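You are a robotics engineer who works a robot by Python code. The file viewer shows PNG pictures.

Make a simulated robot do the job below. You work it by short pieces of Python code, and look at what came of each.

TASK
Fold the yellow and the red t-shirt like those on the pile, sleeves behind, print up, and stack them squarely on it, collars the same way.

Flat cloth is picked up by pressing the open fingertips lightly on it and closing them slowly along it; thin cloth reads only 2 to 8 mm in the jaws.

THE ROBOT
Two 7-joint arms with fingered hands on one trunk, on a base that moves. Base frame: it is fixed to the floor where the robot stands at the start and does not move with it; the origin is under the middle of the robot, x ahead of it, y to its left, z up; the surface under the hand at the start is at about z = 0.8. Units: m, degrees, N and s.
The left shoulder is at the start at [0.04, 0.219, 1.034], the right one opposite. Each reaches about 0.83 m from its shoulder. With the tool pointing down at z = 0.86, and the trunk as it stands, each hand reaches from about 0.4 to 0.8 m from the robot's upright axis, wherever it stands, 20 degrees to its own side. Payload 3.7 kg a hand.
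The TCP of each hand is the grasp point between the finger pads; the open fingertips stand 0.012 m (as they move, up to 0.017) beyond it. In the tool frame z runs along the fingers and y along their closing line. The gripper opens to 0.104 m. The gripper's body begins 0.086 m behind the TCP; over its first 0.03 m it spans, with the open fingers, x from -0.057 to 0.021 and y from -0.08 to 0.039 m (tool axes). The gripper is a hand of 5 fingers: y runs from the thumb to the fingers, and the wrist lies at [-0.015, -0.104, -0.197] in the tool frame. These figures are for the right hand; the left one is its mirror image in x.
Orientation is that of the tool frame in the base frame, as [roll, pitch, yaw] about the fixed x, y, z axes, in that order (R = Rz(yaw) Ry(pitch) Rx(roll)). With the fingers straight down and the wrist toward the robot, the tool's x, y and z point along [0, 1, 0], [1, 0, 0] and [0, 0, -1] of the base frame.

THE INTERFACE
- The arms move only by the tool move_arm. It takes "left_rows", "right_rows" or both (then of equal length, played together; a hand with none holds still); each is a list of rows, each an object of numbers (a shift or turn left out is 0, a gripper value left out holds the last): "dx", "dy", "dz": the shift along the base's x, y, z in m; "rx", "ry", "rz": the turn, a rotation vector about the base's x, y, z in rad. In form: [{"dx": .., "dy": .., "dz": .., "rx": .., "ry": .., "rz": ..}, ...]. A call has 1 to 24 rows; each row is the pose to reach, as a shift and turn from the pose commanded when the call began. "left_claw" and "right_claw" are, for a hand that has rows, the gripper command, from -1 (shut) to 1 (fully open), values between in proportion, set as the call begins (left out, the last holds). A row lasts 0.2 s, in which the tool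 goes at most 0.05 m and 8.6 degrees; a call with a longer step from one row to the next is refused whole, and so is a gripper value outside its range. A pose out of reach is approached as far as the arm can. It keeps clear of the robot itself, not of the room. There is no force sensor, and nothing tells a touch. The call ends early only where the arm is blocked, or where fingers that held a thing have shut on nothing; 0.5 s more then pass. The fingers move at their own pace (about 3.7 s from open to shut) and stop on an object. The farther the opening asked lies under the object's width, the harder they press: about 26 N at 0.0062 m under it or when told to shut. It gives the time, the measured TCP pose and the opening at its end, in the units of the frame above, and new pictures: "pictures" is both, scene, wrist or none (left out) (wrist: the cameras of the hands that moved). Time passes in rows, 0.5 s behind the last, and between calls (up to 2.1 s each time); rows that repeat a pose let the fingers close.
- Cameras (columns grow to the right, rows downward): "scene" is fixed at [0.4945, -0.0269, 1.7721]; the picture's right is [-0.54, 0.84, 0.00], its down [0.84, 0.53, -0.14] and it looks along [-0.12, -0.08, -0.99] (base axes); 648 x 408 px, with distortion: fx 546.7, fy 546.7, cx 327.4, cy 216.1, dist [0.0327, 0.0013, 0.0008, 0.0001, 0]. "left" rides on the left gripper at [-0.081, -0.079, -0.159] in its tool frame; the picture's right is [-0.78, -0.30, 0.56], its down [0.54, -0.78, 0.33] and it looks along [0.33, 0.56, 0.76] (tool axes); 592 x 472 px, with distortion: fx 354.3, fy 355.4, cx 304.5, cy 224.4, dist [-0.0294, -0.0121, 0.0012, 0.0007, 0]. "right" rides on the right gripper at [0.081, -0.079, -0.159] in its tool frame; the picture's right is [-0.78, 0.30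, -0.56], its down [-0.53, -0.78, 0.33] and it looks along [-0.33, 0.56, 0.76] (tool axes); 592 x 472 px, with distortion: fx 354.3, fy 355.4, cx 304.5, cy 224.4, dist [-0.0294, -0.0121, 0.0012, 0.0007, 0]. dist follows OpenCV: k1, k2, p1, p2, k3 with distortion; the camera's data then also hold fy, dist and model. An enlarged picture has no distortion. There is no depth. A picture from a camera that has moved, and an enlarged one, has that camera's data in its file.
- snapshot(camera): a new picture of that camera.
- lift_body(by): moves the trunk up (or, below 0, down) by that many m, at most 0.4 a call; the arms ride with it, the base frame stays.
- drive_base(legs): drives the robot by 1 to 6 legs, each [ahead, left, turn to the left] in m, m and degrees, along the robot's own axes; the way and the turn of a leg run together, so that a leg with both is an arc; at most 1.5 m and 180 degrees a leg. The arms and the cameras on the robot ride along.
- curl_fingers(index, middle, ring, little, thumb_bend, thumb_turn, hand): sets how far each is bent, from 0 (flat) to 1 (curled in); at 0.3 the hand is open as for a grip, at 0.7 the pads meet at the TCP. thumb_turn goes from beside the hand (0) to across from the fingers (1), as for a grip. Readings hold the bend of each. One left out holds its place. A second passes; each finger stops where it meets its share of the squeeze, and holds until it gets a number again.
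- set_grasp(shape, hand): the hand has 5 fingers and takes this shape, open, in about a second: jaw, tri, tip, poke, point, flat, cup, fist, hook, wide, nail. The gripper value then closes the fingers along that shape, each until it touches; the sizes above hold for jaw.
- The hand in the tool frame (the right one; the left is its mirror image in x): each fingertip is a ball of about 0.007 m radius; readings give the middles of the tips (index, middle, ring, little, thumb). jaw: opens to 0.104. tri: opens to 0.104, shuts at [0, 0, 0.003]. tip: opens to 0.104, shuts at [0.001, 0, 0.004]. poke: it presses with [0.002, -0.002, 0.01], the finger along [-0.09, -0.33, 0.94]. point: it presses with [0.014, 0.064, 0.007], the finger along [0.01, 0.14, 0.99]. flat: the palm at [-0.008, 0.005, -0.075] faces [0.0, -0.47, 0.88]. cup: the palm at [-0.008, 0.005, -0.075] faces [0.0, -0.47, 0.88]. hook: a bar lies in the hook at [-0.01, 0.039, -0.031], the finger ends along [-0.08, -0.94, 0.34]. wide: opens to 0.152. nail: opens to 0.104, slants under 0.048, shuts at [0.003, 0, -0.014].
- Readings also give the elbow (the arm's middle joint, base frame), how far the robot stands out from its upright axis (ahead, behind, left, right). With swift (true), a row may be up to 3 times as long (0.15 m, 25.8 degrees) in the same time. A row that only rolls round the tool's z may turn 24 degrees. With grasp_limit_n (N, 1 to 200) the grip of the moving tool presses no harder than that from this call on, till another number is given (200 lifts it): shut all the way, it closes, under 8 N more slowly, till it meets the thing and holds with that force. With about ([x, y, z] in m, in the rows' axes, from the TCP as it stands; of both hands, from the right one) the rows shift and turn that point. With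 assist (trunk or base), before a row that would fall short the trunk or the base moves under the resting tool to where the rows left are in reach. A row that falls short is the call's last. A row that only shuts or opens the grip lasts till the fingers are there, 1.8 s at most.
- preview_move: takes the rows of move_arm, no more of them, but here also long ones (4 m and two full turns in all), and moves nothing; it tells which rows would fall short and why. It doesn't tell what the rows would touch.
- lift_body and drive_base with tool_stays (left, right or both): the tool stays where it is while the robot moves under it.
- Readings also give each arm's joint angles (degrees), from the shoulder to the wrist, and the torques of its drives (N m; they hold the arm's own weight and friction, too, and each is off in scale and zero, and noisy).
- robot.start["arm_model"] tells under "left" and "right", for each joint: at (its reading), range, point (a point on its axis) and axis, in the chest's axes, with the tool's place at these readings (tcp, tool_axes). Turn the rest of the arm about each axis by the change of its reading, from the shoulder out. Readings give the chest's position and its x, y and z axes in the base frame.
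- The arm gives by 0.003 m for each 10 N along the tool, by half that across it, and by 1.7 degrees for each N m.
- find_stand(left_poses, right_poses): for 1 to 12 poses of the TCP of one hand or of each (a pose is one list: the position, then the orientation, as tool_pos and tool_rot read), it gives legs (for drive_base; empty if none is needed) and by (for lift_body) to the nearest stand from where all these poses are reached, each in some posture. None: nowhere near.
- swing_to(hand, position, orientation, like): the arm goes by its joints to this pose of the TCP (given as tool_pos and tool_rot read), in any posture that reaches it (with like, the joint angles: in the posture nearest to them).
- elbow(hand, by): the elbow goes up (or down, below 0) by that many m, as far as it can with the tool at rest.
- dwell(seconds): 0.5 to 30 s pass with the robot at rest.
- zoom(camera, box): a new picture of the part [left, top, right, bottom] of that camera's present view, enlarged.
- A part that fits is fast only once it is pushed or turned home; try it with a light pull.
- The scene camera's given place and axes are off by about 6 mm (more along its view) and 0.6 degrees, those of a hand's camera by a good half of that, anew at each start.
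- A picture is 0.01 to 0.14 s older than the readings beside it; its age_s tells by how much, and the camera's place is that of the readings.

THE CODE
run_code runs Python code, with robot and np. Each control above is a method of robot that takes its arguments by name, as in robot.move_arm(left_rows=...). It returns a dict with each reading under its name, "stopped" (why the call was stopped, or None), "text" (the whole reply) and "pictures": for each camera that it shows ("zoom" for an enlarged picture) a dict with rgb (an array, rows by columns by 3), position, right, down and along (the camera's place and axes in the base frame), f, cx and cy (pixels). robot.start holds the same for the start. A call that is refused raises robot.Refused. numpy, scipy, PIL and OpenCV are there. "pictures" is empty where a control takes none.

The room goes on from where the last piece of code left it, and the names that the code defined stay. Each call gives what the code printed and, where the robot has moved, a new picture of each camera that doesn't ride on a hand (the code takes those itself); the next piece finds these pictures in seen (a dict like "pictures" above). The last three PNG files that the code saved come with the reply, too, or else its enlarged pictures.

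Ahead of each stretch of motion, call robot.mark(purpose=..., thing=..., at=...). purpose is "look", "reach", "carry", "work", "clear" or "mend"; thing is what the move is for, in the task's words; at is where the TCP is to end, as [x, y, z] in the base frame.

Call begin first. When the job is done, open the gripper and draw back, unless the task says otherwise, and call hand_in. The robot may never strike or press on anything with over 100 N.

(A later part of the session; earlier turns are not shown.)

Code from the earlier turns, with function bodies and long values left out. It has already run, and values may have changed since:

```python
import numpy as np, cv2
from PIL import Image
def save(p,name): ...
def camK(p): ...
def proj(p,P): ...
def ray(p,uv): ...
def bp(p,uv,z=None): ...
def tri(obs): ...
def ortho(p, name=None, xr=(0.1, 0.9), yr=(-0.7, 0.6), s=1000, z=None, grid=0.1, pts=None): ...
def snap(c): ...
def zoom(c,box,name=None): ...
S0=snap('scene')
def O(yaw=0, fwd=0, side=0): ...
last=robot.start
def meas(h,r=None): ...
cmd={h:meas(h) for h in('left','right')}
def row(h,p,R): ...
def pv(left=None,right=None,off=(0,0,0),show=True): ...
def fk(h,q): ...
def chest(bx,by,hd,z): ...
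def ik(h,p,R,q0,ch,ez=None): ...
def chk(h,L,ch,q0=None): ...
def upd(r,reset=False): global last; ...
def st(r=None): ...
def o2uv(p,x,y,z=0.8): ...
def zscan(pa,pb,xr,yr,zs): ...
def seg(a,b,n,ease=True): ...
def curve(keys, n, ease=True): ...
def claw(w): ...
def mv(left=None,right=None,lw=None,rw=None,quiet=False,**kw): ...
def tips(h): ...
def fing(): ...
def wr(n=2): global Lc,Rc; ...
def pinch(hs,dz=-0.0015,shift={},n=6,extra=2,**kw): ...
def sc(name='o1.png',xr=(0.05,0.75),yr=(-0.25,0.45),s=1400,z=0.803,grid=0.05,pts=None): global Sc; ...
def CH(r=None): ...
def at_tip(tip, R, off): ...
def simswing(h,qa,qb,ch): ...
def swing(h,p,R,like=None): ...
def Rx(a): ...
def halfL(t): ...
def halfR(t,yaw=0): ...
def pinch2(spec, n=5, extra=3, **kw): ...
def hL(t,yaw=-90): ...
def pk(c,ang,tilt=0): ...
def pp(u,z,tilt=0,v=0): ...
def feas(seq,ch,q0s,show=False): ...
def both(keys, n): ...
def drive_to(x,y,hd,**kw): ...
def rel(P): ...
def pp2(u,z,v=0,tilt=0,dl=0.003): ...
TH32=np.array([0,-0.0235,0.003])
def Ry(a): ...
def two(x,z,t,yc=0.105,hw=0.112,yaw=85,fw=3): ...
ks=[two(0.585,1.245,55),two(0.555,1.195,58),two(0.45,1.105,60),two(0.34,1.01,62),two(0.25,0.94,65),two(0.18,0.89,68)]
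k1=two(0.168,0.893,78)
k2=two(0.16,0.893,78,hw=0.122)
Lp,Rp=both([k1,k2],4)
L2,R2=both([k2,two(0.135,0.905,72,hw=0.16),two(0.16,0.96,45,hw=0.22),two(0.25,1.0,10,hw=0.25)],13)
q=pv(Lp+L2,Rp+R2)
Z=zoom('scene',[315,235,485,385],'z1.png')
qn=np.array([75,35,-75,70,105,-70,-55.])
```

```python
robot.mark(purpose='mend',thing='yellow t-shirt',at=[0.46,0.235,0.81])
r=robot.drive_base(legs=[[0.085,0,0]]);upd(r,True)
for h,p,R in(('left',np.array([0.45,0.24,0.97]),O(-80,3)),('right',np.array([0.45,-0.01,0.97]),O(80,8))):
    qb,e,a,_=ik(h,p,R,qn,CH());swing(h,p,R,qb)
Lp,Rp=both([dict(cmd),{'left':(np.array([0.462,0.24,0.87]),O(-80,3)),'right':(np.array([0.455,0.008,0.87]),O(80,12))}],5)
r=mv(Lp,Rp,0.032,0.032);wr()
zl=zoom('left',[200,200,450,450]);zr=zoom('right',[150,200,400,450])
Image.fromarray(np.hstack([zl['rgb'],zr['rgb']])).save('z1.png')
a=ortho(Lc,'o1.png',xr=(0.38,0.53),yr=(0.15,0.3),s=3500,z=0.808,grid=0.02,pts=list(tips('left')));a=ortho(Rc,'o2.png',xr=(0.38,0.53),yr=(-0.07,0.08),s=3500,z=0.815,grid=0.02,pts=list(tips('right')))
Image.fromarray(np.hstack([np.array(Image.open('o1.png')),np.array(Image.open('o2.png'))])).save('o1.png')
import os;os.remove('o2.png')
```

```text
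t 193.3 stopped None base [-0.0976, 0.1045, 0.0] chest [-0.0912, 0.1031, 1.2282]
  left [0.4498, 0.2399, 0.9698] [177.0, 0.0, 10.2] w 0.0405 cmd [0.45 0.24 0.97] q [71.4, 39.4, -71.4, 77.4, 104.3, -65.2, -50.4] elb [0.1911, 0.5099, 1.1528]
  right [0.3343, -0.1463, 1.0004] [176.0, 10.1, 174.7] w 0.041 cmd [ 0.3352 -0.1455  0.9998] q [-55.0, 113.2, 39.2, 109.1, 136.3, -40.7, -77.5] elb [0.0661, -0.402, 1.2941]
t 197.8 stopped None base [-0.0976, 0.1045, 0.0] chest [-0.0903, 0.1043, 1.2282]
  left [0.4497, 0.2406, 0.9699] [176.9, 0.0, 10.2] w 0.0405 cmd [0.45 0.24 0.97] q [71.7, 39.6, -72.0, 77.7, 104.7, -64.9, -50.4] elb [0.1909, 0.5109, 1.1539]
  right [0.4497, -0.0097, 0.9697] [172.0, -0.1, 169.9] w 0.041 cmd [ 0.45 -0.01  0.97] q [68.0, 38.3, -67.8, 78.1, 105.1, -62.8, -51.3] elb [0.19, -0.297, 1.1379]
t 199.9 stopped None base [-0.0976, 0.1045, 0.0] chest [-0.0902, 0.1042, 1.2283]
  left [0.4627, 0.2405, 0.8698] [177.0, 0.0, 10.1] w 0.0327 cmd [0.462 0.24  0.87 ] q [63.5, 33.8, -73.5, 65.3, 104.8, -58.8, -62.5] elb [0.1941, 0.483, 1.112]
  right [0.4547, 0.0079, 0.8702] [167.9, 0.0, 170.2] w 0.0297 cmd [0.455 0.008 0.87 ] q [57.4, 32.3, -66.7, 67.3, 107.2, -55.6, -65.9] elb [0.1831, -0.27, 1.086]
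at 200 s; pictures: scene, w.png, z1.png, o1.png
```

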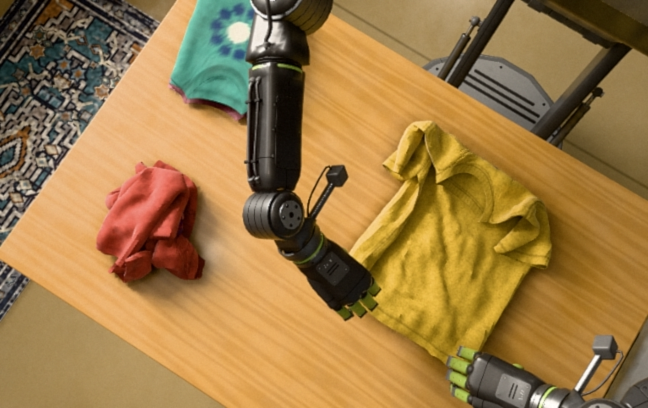

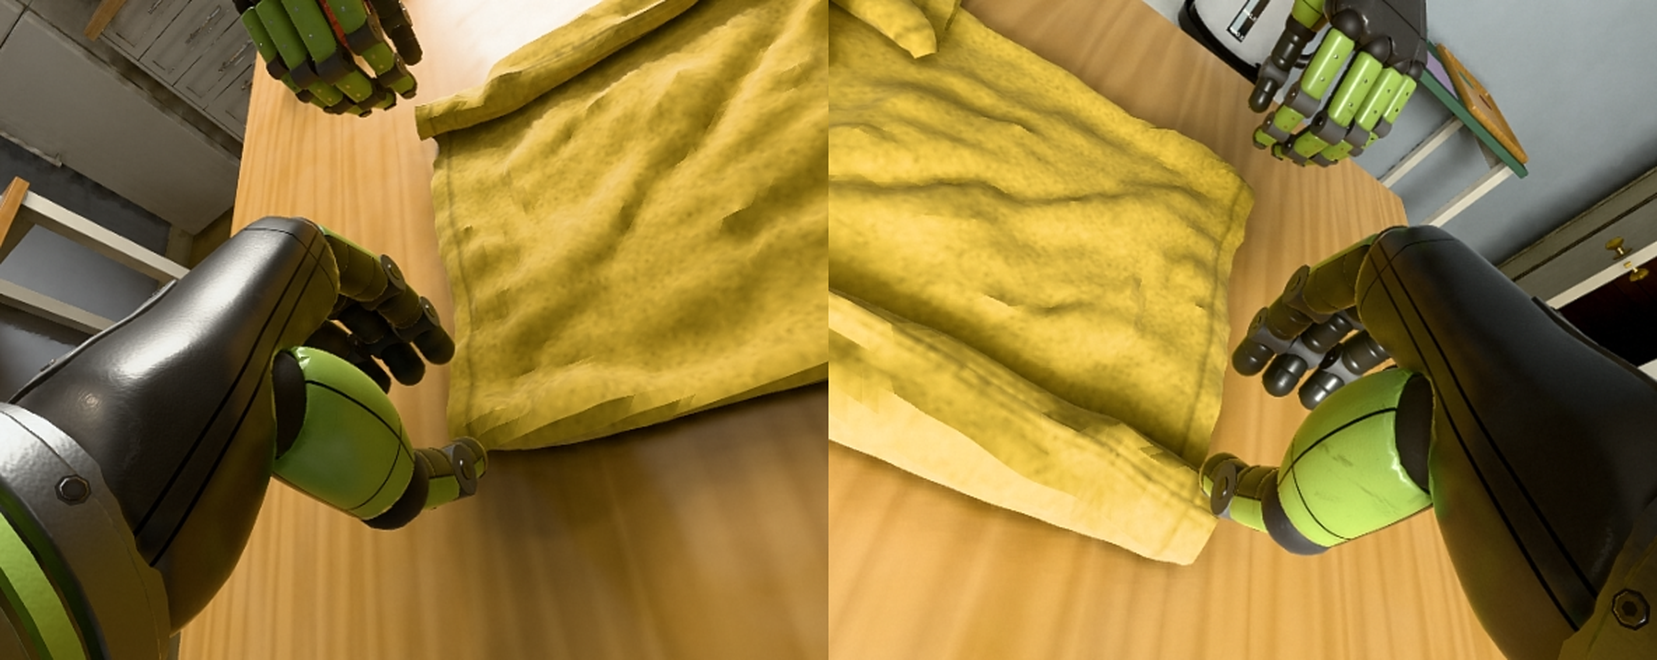

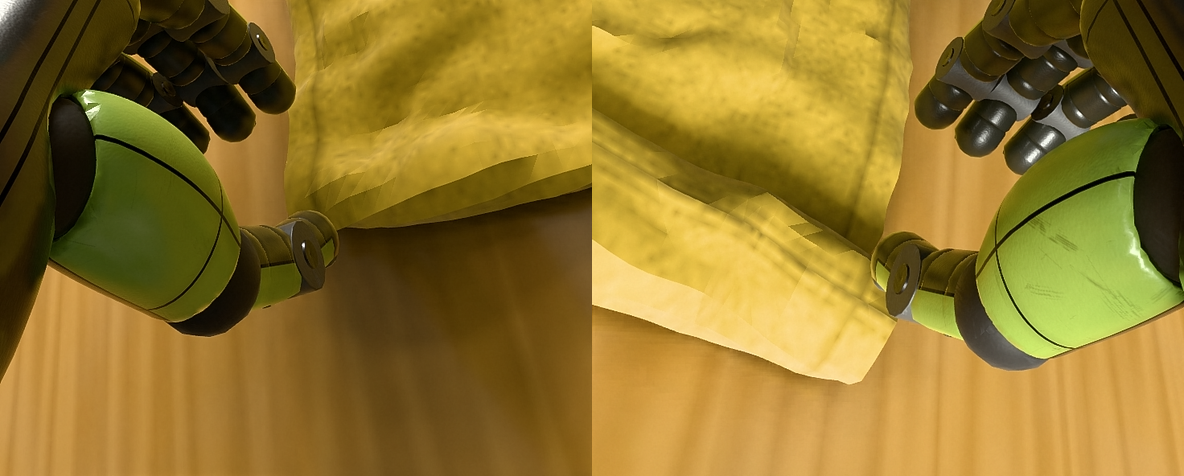

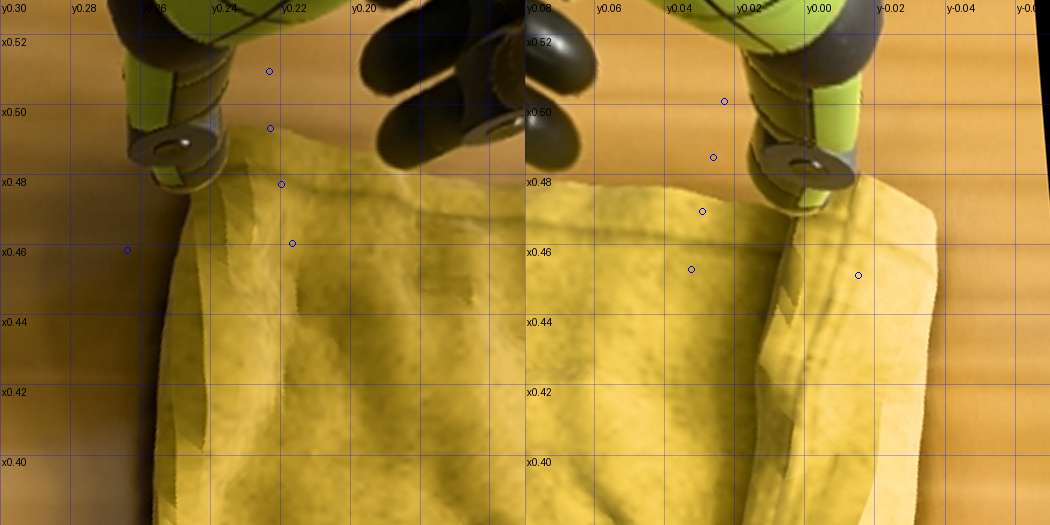

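```python
RL=O(-82,2);RR_=O(82,2)
gL=(at_tip((0.462,0.262,0.8045),RL,TH32),RL);gR=(np.array([0.452,-0.014,0.811]),RR_)
r=mv(seg(cmd['left'],gL,6),seg(cmd['right'],gR,6),0.032,0.042)
r=pinch2({'left':(-0.0005,0.011),'right':(-0.0005,0.0)},n=5,extra=4)
Lp=seg(cmd['left'],(np.array([0.45,0.24,0.88]),RL),5);Rp=seg(cmd['right'],(np.array([0.45,-0.025,0.88]),RR_),5)
r=mv(Lp,Rp);wr();fing()
```

```text
t 201.6 stopped None base [-0.0976, 0.1045, 0.0] chest [-0.0901, 0.1042, 1.2283]
  left [0.4649, 0.2388, 0.8083] [177.7, 0.1, 8.1] w 0.0327 cmd [0.4653 0.2388 0.8083] q [58.8, 27.5, -72.2, 53.4, 105.0, -58.5, -73.1] elb [0.1969, 0.4529, 1.0841]
  right [0.4522, -0.0137, 0.811] [178.0, 0.0, 171.9] w 0.0394 cmd [ 0.452 -0.014  0.811] q [57.3, 28.3, -71.1, 59.6, 100.5, -57.2, -67.4] elb [0.1911, -0.2491, 1.078]
t 203.8 stopped None base [-0.0976, 0.1045, 0.0] chest [-0.0905, 0.104, 1.2283]
  left [0.4672, 0.2281, 0.8087] [177.7, 0.1, 8.1] w 0.0 cmd [0.4668 0.228  0.8078] q [59.1, 26.1, -72.3, 52.7, 104.4, -58.1, -72.3] elb [0.2, 0.4449, 1.0832]
  right [0.4524, -0.0141, 0.8108] [178.0, 0.0, 171.9] w 0.0 cmd [ 0.452  -0.014   0.8105] q [57.3, 28.2, -71.0, 59.3, 100.6, -57.2, -67.6] elb [0.1911, -0.2491, 1.078]
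t 205.4 stopped None base [-0.0976, 0.1045, 0.0] chest [-0.0905, 0.1041, 1.2287]
  left [0.4499, 0.2403, 0.8804] [177.7, 0.1, 8.3] w 0.0 cmd [0.45 0.24 0.88] q [64.0, 35.6, -73.6, 69.7, 103.9, -60.1, -60.7] elb [0.19, 0.492, 1.116]
  right [0.4501, -0.0248, 0.8807] [177.9, 0.0, 171.8] w 0.0 cmd [ 0.45  -0.025  0.88 ] q [62.9, 34.4, -71.4, 69.8, 101.3, -61.0, -59.4] elb [0.191, -0.279, 1.1109]
left bend [0.68, 0.71, 0.72, 0.72, 0.7, 1.0] 
 tool [[-0.0056, 0.0054, 0.0047], [0.0113, 0.0021, 0.0046], [0.0271, 0.0006, 0.0012], [0.0429, 0.0026, -0.0121], [0.0009, -0.0052, 0.0026]] 
 tq [23.74, 3.41, 5.54, 0.28, 0.2, 0.09, 0.03]
right bend [0.7, 0.71, 0.72, 0.72, 0.7, 1.0] 
 tool [[0.0072, 0.0014, 0.004], [-0.0122, 0.0006, 0.0036], [-0.0275, 0.0003, 0.0006], [-0.0428, 0.0009, -0.0128], [-0.002, -0.0091, 0.0032]] 
 tq [17.34, 1.8, 5.5, 0.97, 0.09, 0.15, -0.08]
at 206 s; pictures: scene, w.png
```

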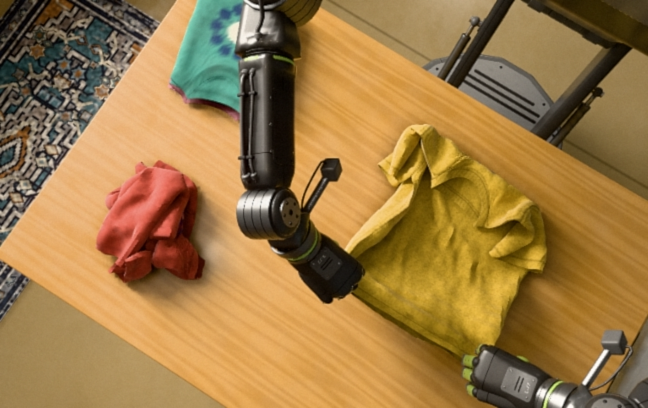

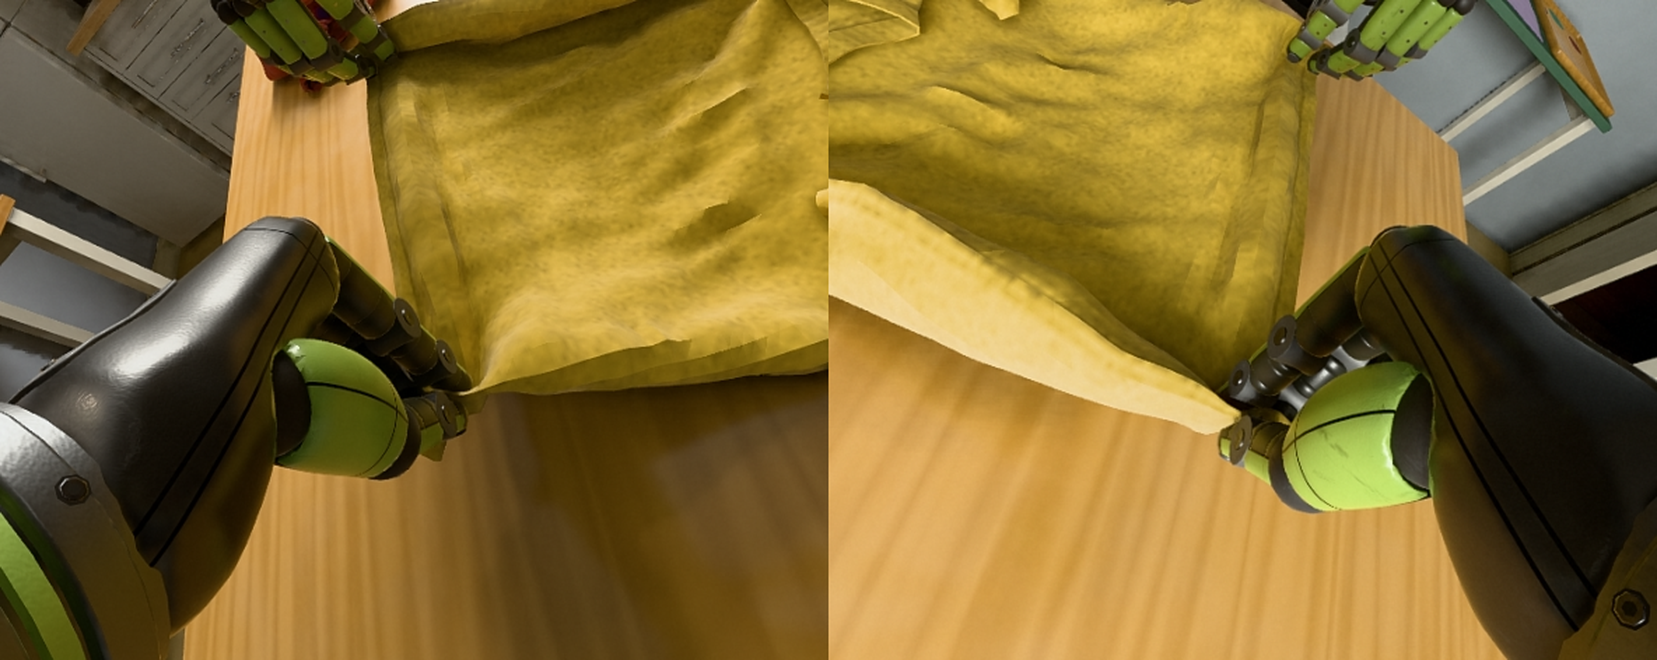

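```python
def hem(x,z,t=0,yc=0.1075,hw=0.131): return two(x,z,t,yc,hw,82,2)
Lp,Rp=both([dict(cmd),hem(0.38,1.05,8),hem(0.32,1.30,15)],15)
q=pv(Lp,Rp)
if 'every row' in q['text']:
    r=mv(Lp,Rp,quiet=True)
    r=robot.drive_base(legs=[[-0.15,0,0]]);upd(r,True);st()
wr();Z=zoom('scene',[330,0,648,260],'z1.png')
```

```text
every row is in reach
left fingertips at the last pose, as now bent (base frame): [[0.316, 0.232, 1.294], [0.333, 0.238, 1.298], [0.346, 0.242, 1.306], [0.358, 0.243, 1.323], [0.321, 0.243, 1.297]]
right fingertips at the last pose, as now bent (base frame): [[0.314, -0.021, 1.294], [0.333, -0.024, 1.299], [0.346, -0.027, 1.306], [0.358, -0.029, 1.323], [0.322, -0.033, 1.297]]
t 211.4 stopped None base [-0.2455, 0.1002, 0.0] chest [-0.2441, 0.1042, 1.228]
  left [0.1675, 0.2391, 1.3016] [175.8, -14.6, 8.5] w 0.0 cmd [0.1675 0.2391 1.3016] q [105.6, 48.0, -57.9, 102.2, 113.9, -85.5, -21.3] elb [0.0089, 0.5469, 1.299]
  right [0.1671, -0.0231, 1.3019] [175.8, 15.0, 171.8] w 0.0 cmd [ 0.1671 -0.0231  1.3019] q [104.0, 46.2, -55.6, 102.4, 112.1, -86.4, -20.0] elb [0.0161, -0.3331, 1.296]
at 213 s; pictures: scene, w.png, z1.png
```

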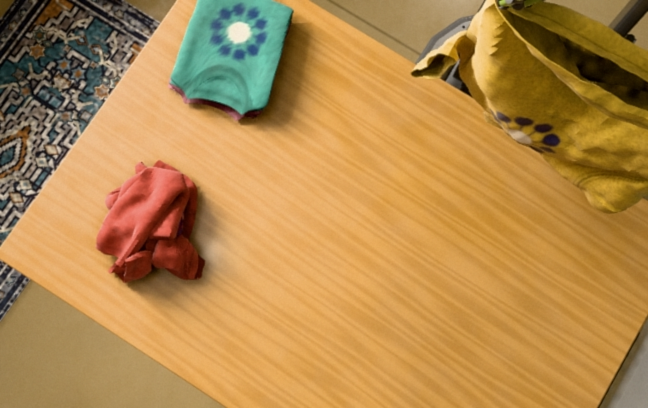

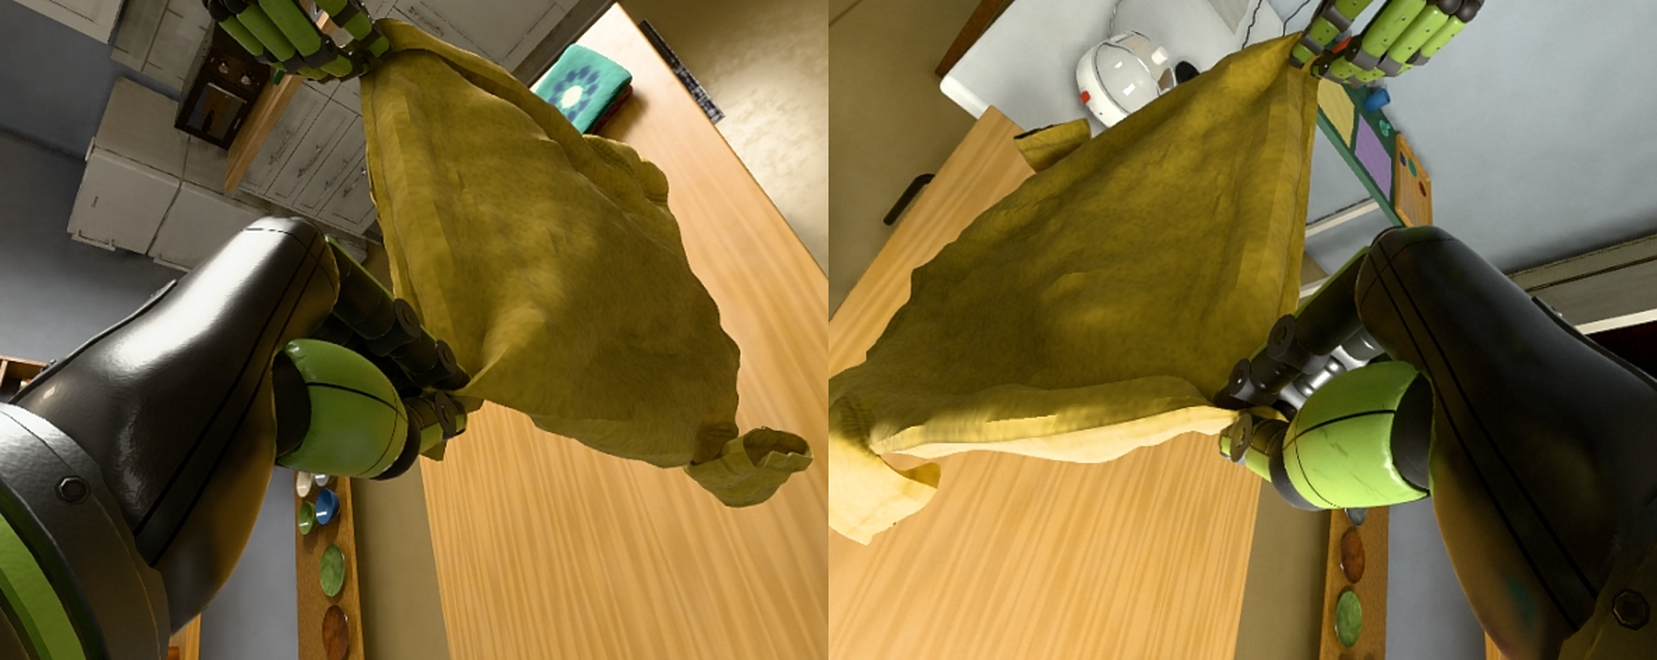

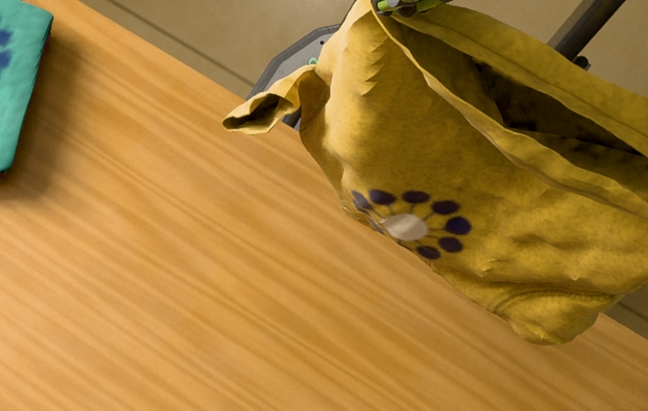

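```python
Lp,Rp=both([dict(cmd),hem(0.175,1.245,15),hem(0.235,1.17,15),hem(0.33,1.075,15),hem(0.40,1.005,15)],14)
q=pv(Lp,Rp)
if 'every row' in q['text']:
    r=mv(Lp,Rp,quiet=True)
    r=robot.drive_base(legs=[[0.19,0,0]],tool_stays='both');upd(r,True);st()
    Lp,Rp=both([dict(cmd),hem(0.47,0.925,10),hem(0.525,0.858,4),hem(0.545,0.82,0)],10)
    q=pv(Lp,Rp)
    if 'every row' in q['text']: r=mv(Lp,Rp)
wr();sc(z=0.805,xr=(0.0,0.7),yr=(-0.25,0.45))
```

```text
every row is in reach
left fingertips at the last pose, as now bent (base frame): [[0.397, 0.231, 0.998], [0.414, 0.237, 1.003], [0.427, 0.241, 1.01], [0.439, 0.242, 1.027], [0.402, 0.242, 1.001]]
right fingertips at the last pose, as now bent (base frame): [[0.395, -0.02, 0.999], [0.414, -0.023, 1.003], [0.427, -0.027, 1.01], [0.439, -0.029, 1.027], [0.402, -0.032, 1.001]]
t 224.1 stopped None base [-0.0572, 0.1075, 0.2] chest [-0.0523, 0.1039, 1.2287]
  left [0.4017, 0.2382, 1.004] [175.7, -14.9, 8.1] w 0.0 cmd [0.4017 0.2382 1.004 ] q [69.3, 57.0, -71.6, 114.1, 89.2, -52.5, -35.4] elb [0.1641, 0.5789, 1.1688]
  right [0.4017, -0.0234, 1.0043] [175.6, 14.8, 171.6] w 0.0 cmd [ 0.4017 -0.0234  1.0043] q [66.5, 55.2, -67.9, 114.1, 87.0, -54.7, -33.7] elb [0.1669, -0.3649, 1.1581]
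every row is in reach
left fingertips at the last pose, as now bent (base frame): [[0.539, 0.232, 0.815], [0.557, 0.237, 0.815], [0.571, 0.241, 0.819], [0.587, 0.242, 0.832], [0.545, 0.243, 0.817]]
right fingertips at the last pose, as now bent (base frame): [[0.538, -0.02, 0.816], [0.557, -0.023, 0.816], [0.571, -0.027, 0.819], [0.587, -0.029, 0.832], [0.545, -0.031, 0.817]]
t 226.8 stopped None base [-0.0572, 0.1075, 0.2] chest [-0.0506, 0.1038, 1.229]
  left [0.5455, 0.238, 0.8201] [178.0, 0.0, 7.9] w 0.0 cmd [0.545  0.2385 0.82  ] q [63.3, 17.4, -68.4, 32.9, 105.4, -65.0, -82.4] elb [0.2639, 0.3999, 1.0982]
  right [0.5459, -0.0232, 0.8198] [177.9, -0.1, 172.1] w 0.0 cmd [ 0.545  -0.0235  0.82  ] q [62.7, 16.1, -65.5, 32.3, 102.4, -65.6, -82.0] elb [0.2638, -0.1859, 1.0949]
at 227 s; pictures: scene, w.png, o1.png
```

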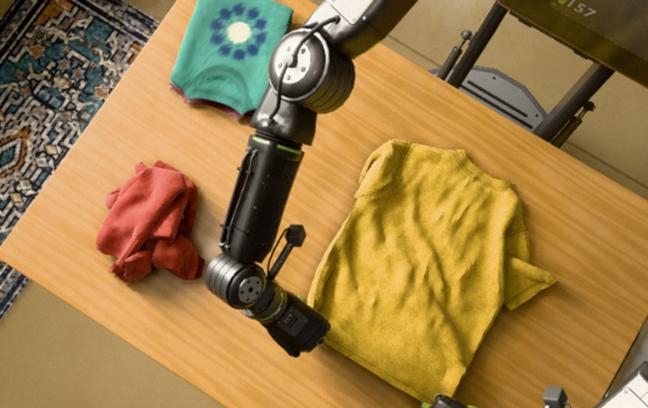

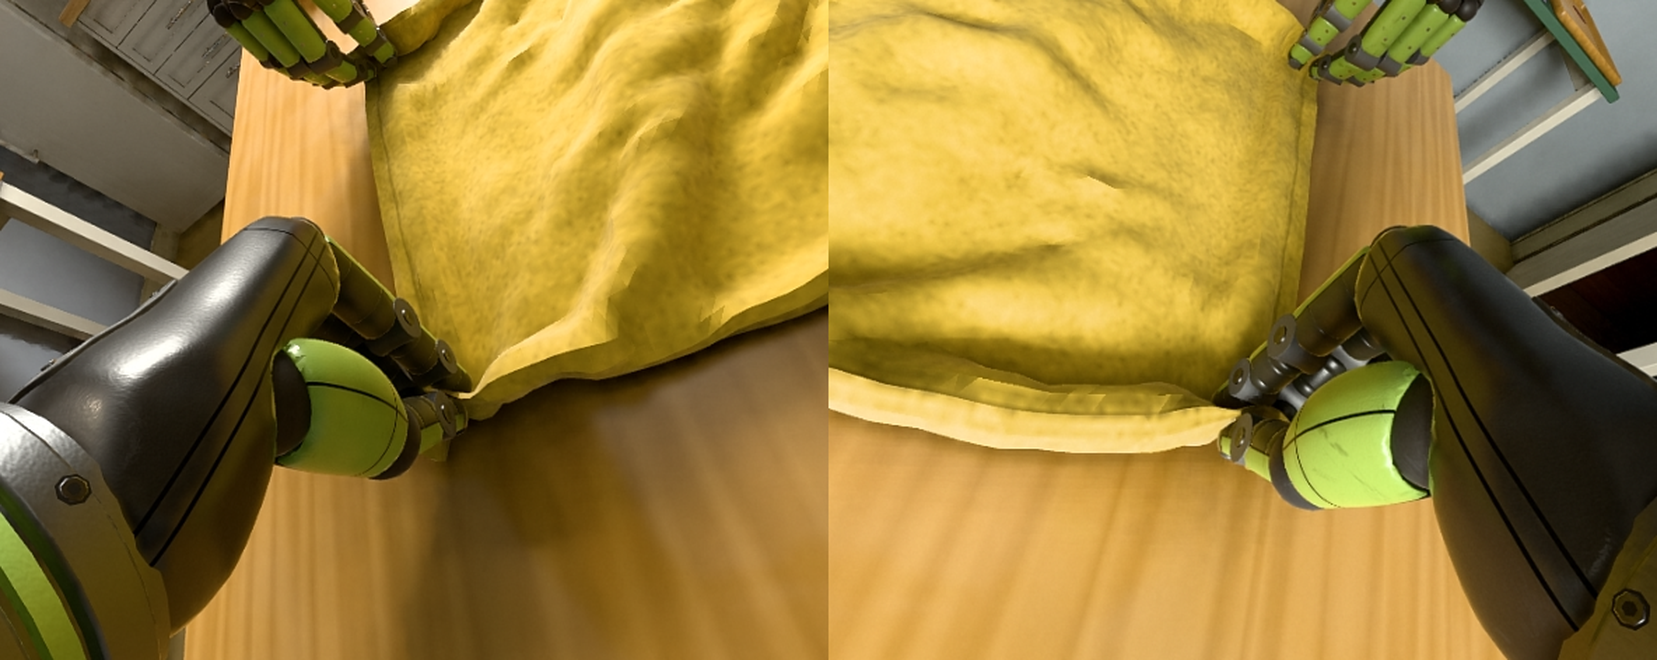

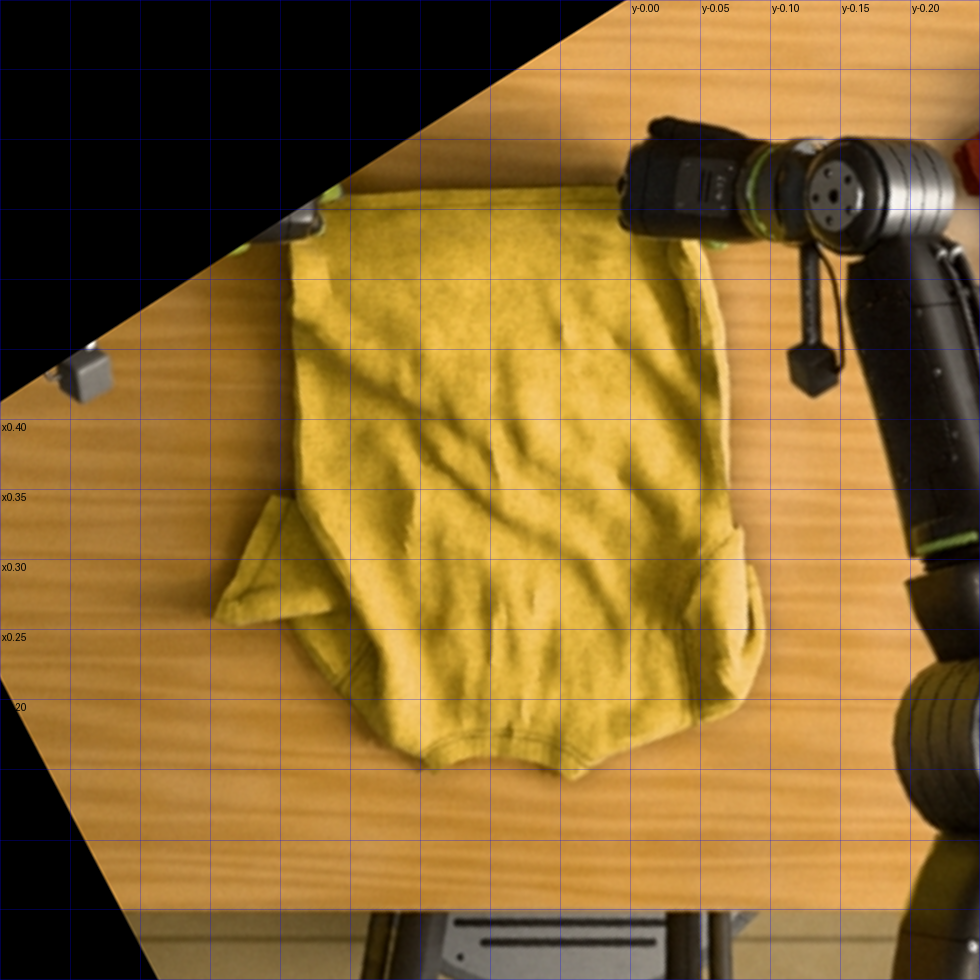

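```python
robot.mark(purpose='mend',thing='yellow t-shirt',at=[0.28,0.29,0.81])
k1=hem(0.548,0.816,0,hw=0.148)
Lp,Rp=both([dict(cmd),k1],5)
k3={'left':(np.array([0.29,0.30,0.91]),O(-80,3)),'right':(np.array([0.27,-0.075,0.91]),O(80,3))}
L2,R2=both([k1,hem(0.545,0.84,0,hw=0.185),hem(0.47,0.91,0,hw=0.19),k3],12)
q=pv(Lp+L2,Rp+R2)
if 'every row' in q['text']:
    r=mv(Lp+L2,Rp+R2,0.034,0.034)
    wr();sc(z=0.805,xr=(0.0,0.7),yr=(-0.25,0.45))
    zl=zoom('left',[220,170,560,440]);zr=zoom('right',[30,170,370,440])
    Image.fromarray(np.hstack([zl['rgb'],zr['rgb']])).save('z1.png')
```

```text
every row is in reach
left fingertips at the last pose, as now bent (base frame): [[0.284, 0.293, 0.905], [0.302, 0.299, 0.905], [0.316, 0.304, 0.909], [0.332, 0.305, 0.922], [0.289, 0.304, 0.907]]
right fingertips at the last pose, as now bent (base frame): [[0.263, -0.072, 0.906], [0.282, -0.075, 0.905], [0.296, -0.08, 0.909], [0.312, -0.082, 0.922], [0.27, -0.083, 0.906]]
t 231.3 stopped None base [-0.0572, 0.1075, 0.2] chest [-0.0538, 0.104, 1.2295]
  left [0.2887, 0.2994, 0.9105] [177.0, 0.0, 10.0] w 0.0335 cmd [0.29 0.3  0.91] q [51.2, 72.0, -71.9, 121.0, 97.0, -47.2, -43.7] elb [0.079, 0.6189, 1.1621]
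  right [0.269, -0.0748, 0.9109] [177.1, 0.0, 170.1] w 0.0351 cmd [ 0.27  -0.075  0.91 ] q [47.8, 71.6, -69.7, 125.7, 91.1, -46.8, -37.5] elb [0.0757, -0.41, 1.156]
at 231 s; pictures: scene, w.png, o1.png, z1.png
```

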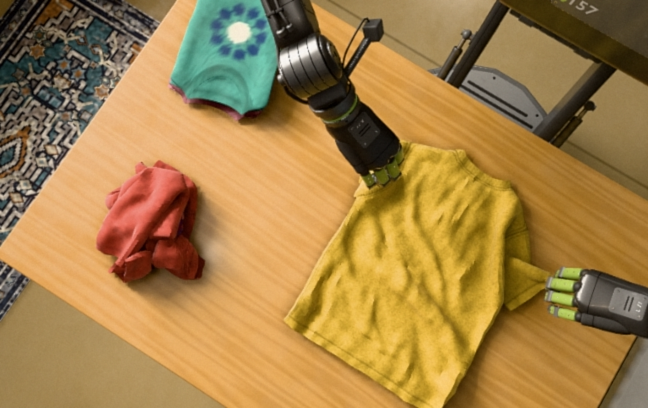

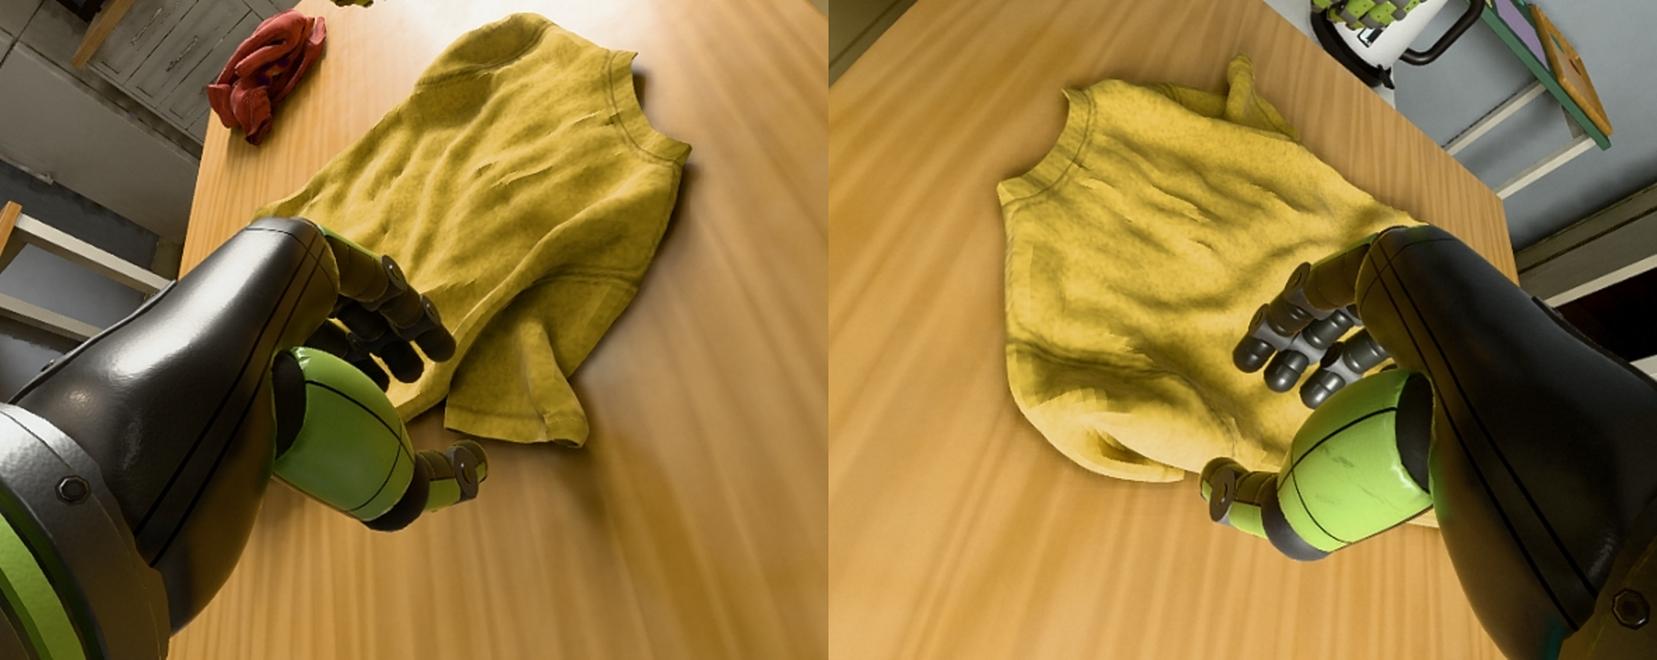

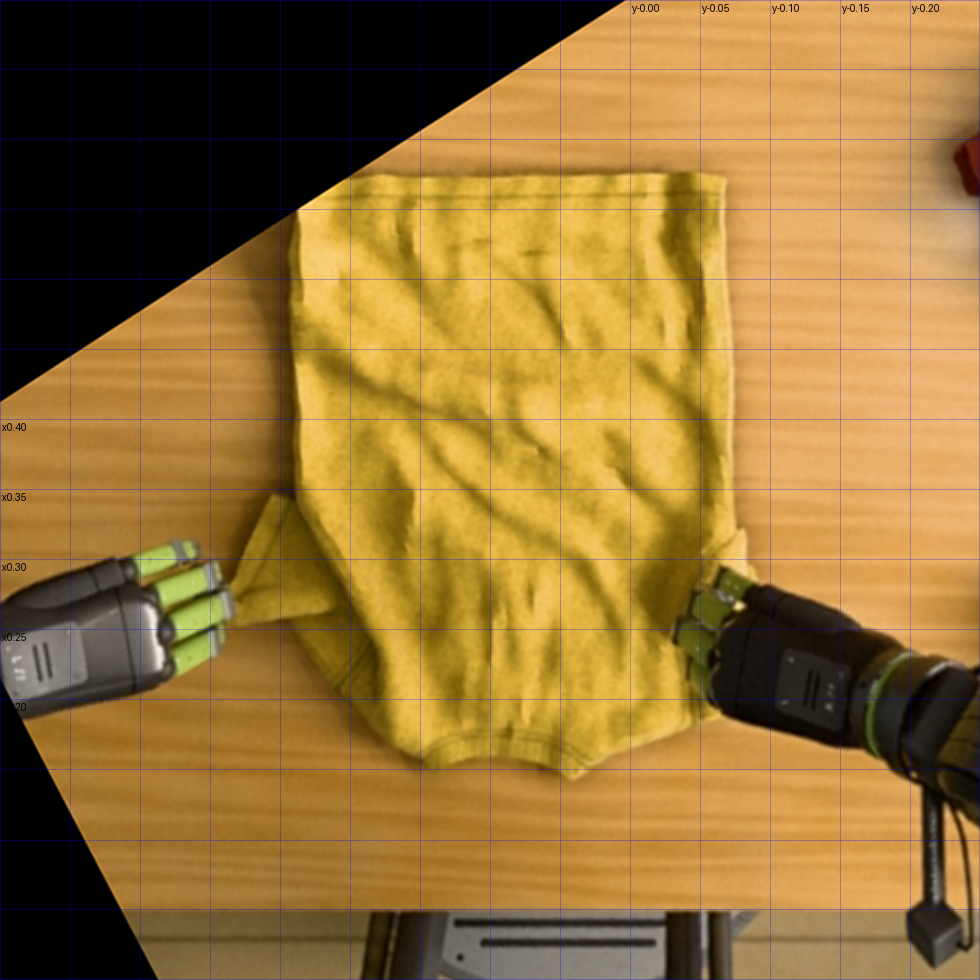

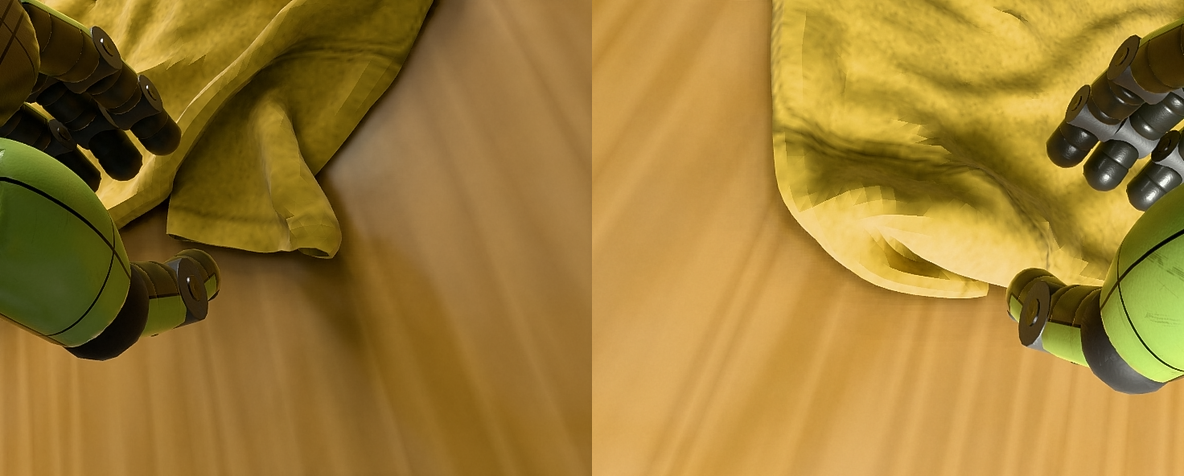

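```python
def o2(A,B,name='o1.png',**kw):
    ims=[]
    for p,xr,yr,z,pts in (A,B):
        ortho(p,'/tmp/t.png',xr=xr,yr=yr,z=z,pts=pts,**kw);ims.append(np.array(Image.open('/tmp/t.png')))
    H=max(i.shape[0] for i in ims);Image.fromarray(np.hstack([np.pad(i,((0,H-i.shape[0]),(0,4),(0,0))) for i in ims])).save(name)
o2((zl,(0.16,0.38),(0.15,0.35),0.808,None),(zr,(0.16,0.38),(-0.14,0.06),0.808,None),s=3500,grid=0.02)
Z=zoom('scene',[335,130,425,220],'z2.png')
```

```text
at 231 s; pictures: t.png, o1.png, z2.png
```

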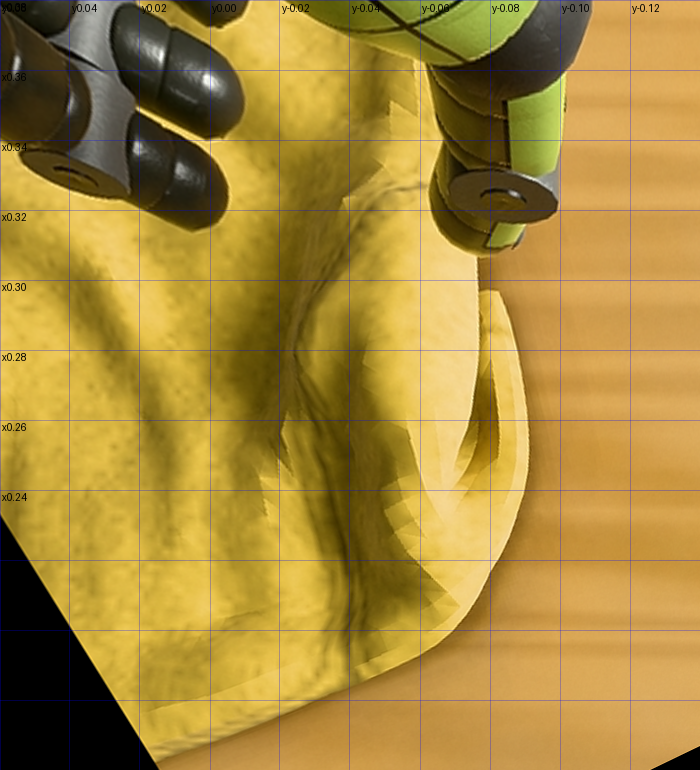

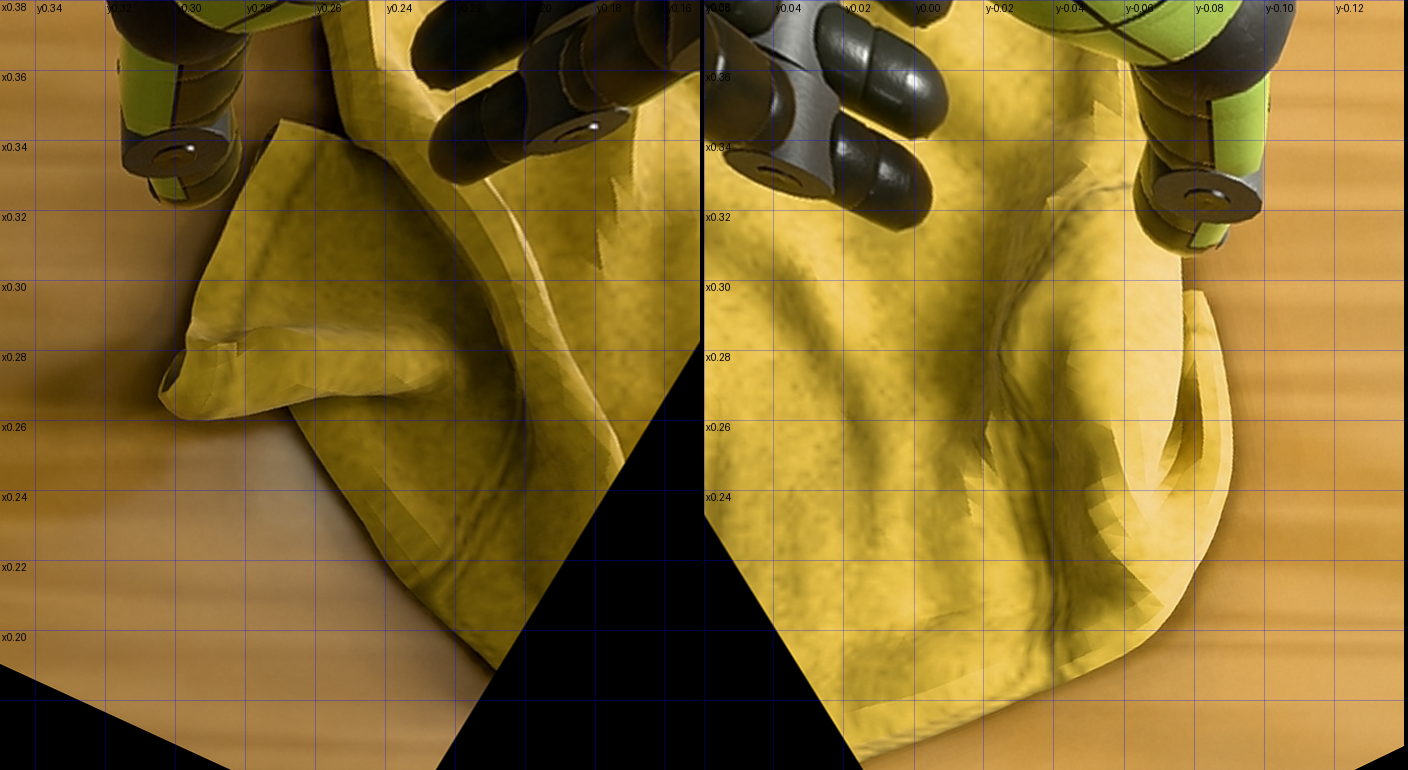

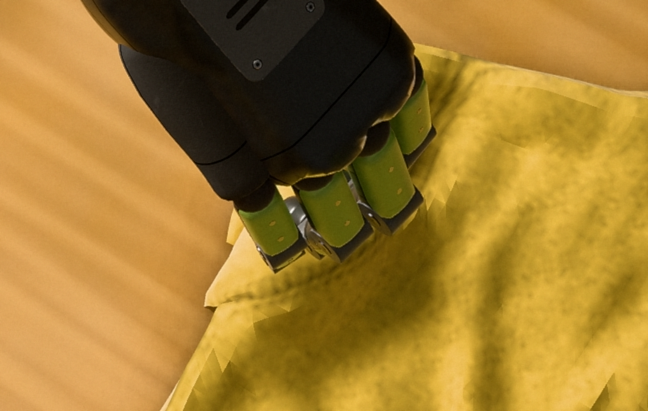

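```python
def o2(A,B,name='o1.png',**kw):
    ims=[]
    for p,xr,yr,z,pts in (A,B):
        ortho(p,'/tmp/t.bmp',xr=xr,yr=yr,z=z,pts=pts,**kw);ims.append(np.array(Image.open('/tmp/t.bmp')))
    H=max(i.shape[0] for i in ims);Image.fromarray(np.hstack([np.pad(i,((0,H-i.shape[0]),(0,4),(0,0))) for i in ims])).save(name)
RL=O(-62,-2);RR_=O(88,3)
gL=(at_tip((0.533,-0.028,0.806),RL,TH32),RL);gR=(at_tip((0.25,-0.1,0.8045),RR_,TH32),RR_)
seq=[{'left':gL,'right':gR},{'left':((0.545,0.005,0.84),Rx(-15)*RL),'right':((0.25,0.0,0.865),Rx(-20)*RR_)},{'left':((0.545,0.045,0.83),Rx(-35)*RL),'right':((0.25,0.07,0.83),Rx(-48)*RR_)}]
qq={h:last[h+'_joint angles'] for h in cmd}
print(feas(seq,chest(-0.057,0.04,0,1.13),qq,True))
```

```text
left [ 0.544 -0.049  0.808] err 0.000 0.0 [ 74  -2 -80  42  86 -52 -24] elb [0.29 0.23 1.04]
left [0.545 0.005 0.84 ] err 0.000 0.0 [ 68  14 -70  57  95 -49 -32] elb [0.27 0.32 1.02]
left [0.545 0.045 0.83 ] err 0.000 0.0 [ 55  18 -52  53 112 -52 -57] elb [0.24 0.34 0.97]
right [ 0.251 -0.077  0.809] err 0.000 0.0 [ 50  61 -72 127  84 -51 -31] elb [ 0.12 -0.45  1.02]
right [0.25  0.    0.865] err 0.000 0.0 [ 69  32 -78 126  75 -80   2] elb [ 0.24 -0.33  1.04]
right [0.25 0.07 0.83] err 0.000 0.0 [ 74   0 -91  98  74 -99  10] elb [ 0.29 -0.16  1.04]
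(np.float64(0.0), {'left': (21, np.float64(0.97)), 'right': (16, np.float64(1.02))})
at 231 s; pictures: none, as the robot has not moved
```

```python
robot.mark(purpose='reach',thing='yellow t-shirt',at=[0.25,-0.077,0.809])
r=robot.lift_body(by=-0.10,tool_stays='both');upd(r,True)
r=robot.drive_base(legs=[[0,-0.065,0]]);upd(r,True);st()
up=lambda g,d:(np.array(g[0])+[0,0,d],g[1])
Lp,Rp=both([dict(cmd),{'left':((0.48,0.03,0.9),O(-66,0)),'right':((0.255,-0.095,0.89),O(86,3))},{'left':up(gL,0.05),'right':up(gR,0.055)}],12)
q=pv(Lp,Rp)
if 'every row' in q['text']:
    r=mv(Lp,Rp,0.032,0.032);wr()
    o2((Lc,(0.46,0.62),(-0.12,0.06),0.808,list(tips('left'))),(Rc,(0.17,0.33),(-0.14,0.04),0.808,list(tips('right'))),s=3500,grid=0.02)
```

```text
t 235.1 stopped None base [-0.0521, 0.0402, 0.0] chest [-0.0544, 0.0371, 1.1302]
  left [0.2891, 0.2323, 0.9106] [176.9, 0.0, 10.1] w 0.0335 cmd [0.2891 0.2323 0.9106] q [63.3, 75.0, -66.1, 126.1, 105.9, -58.3, -36.4] elb [0.078, 0.5591, 1.0931]
  right [0.2694, -0.1416, 0.9104] [177.0, 0.0, 170.0] w 0.0351 cmd [ 0.2694 -0.1416  0.9104] q [59.7, 74.6, -62.6, 131.1, 101.9, -57.9, -30.6] elb [0.0773, -0.4819, 1.0881]
every row is in reach
left fingertips at the last pose, as now bent (base frame): [[0.551, -0.072, 0.853], [0.566, -0.064, 0.853], [0.581, -0.056, 0.857], [0.596, -0.052, 0.87], [0.533, -0.026, 0.856]]
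right fingertips at the last pose, as now bent (base frame): [[0.245, -0.051, 0.861], [0.263, -0.051, 0.861], [0.278, -0.053, 0.865], [0.295, -0.051, 0.877], [0.25, -0.101, 0.859]]
t 238.0 stopped None base [-0.0522, 0.0403, 0.0] chest [-0.0526, 0.0368, 1.131]
  left [0.544, -0.0486, 0.8579] [-178.1, -0.1, 27.8] w 0.0324 cmd [ 0.5441 -0.0488  0.8582] q [75.6, 1.3, -74.7, 50.0, 79.9, -58.1, -18.7] elb [0.2937, 0.245, 1.0582]
  right [0.2509, -0.0761, 0.8638] [177.0, 0.0, 177.8] w 0.0297 cmd [ 0.2508 -0.0767  0.8637] q [55.8, 61.7, -68.4, 132.2, 88.3, -56.6, -25.3] elb [0.127, -0.4519, 1.0441]
at 238 s; pictures: scene, w.png, o1.png
```

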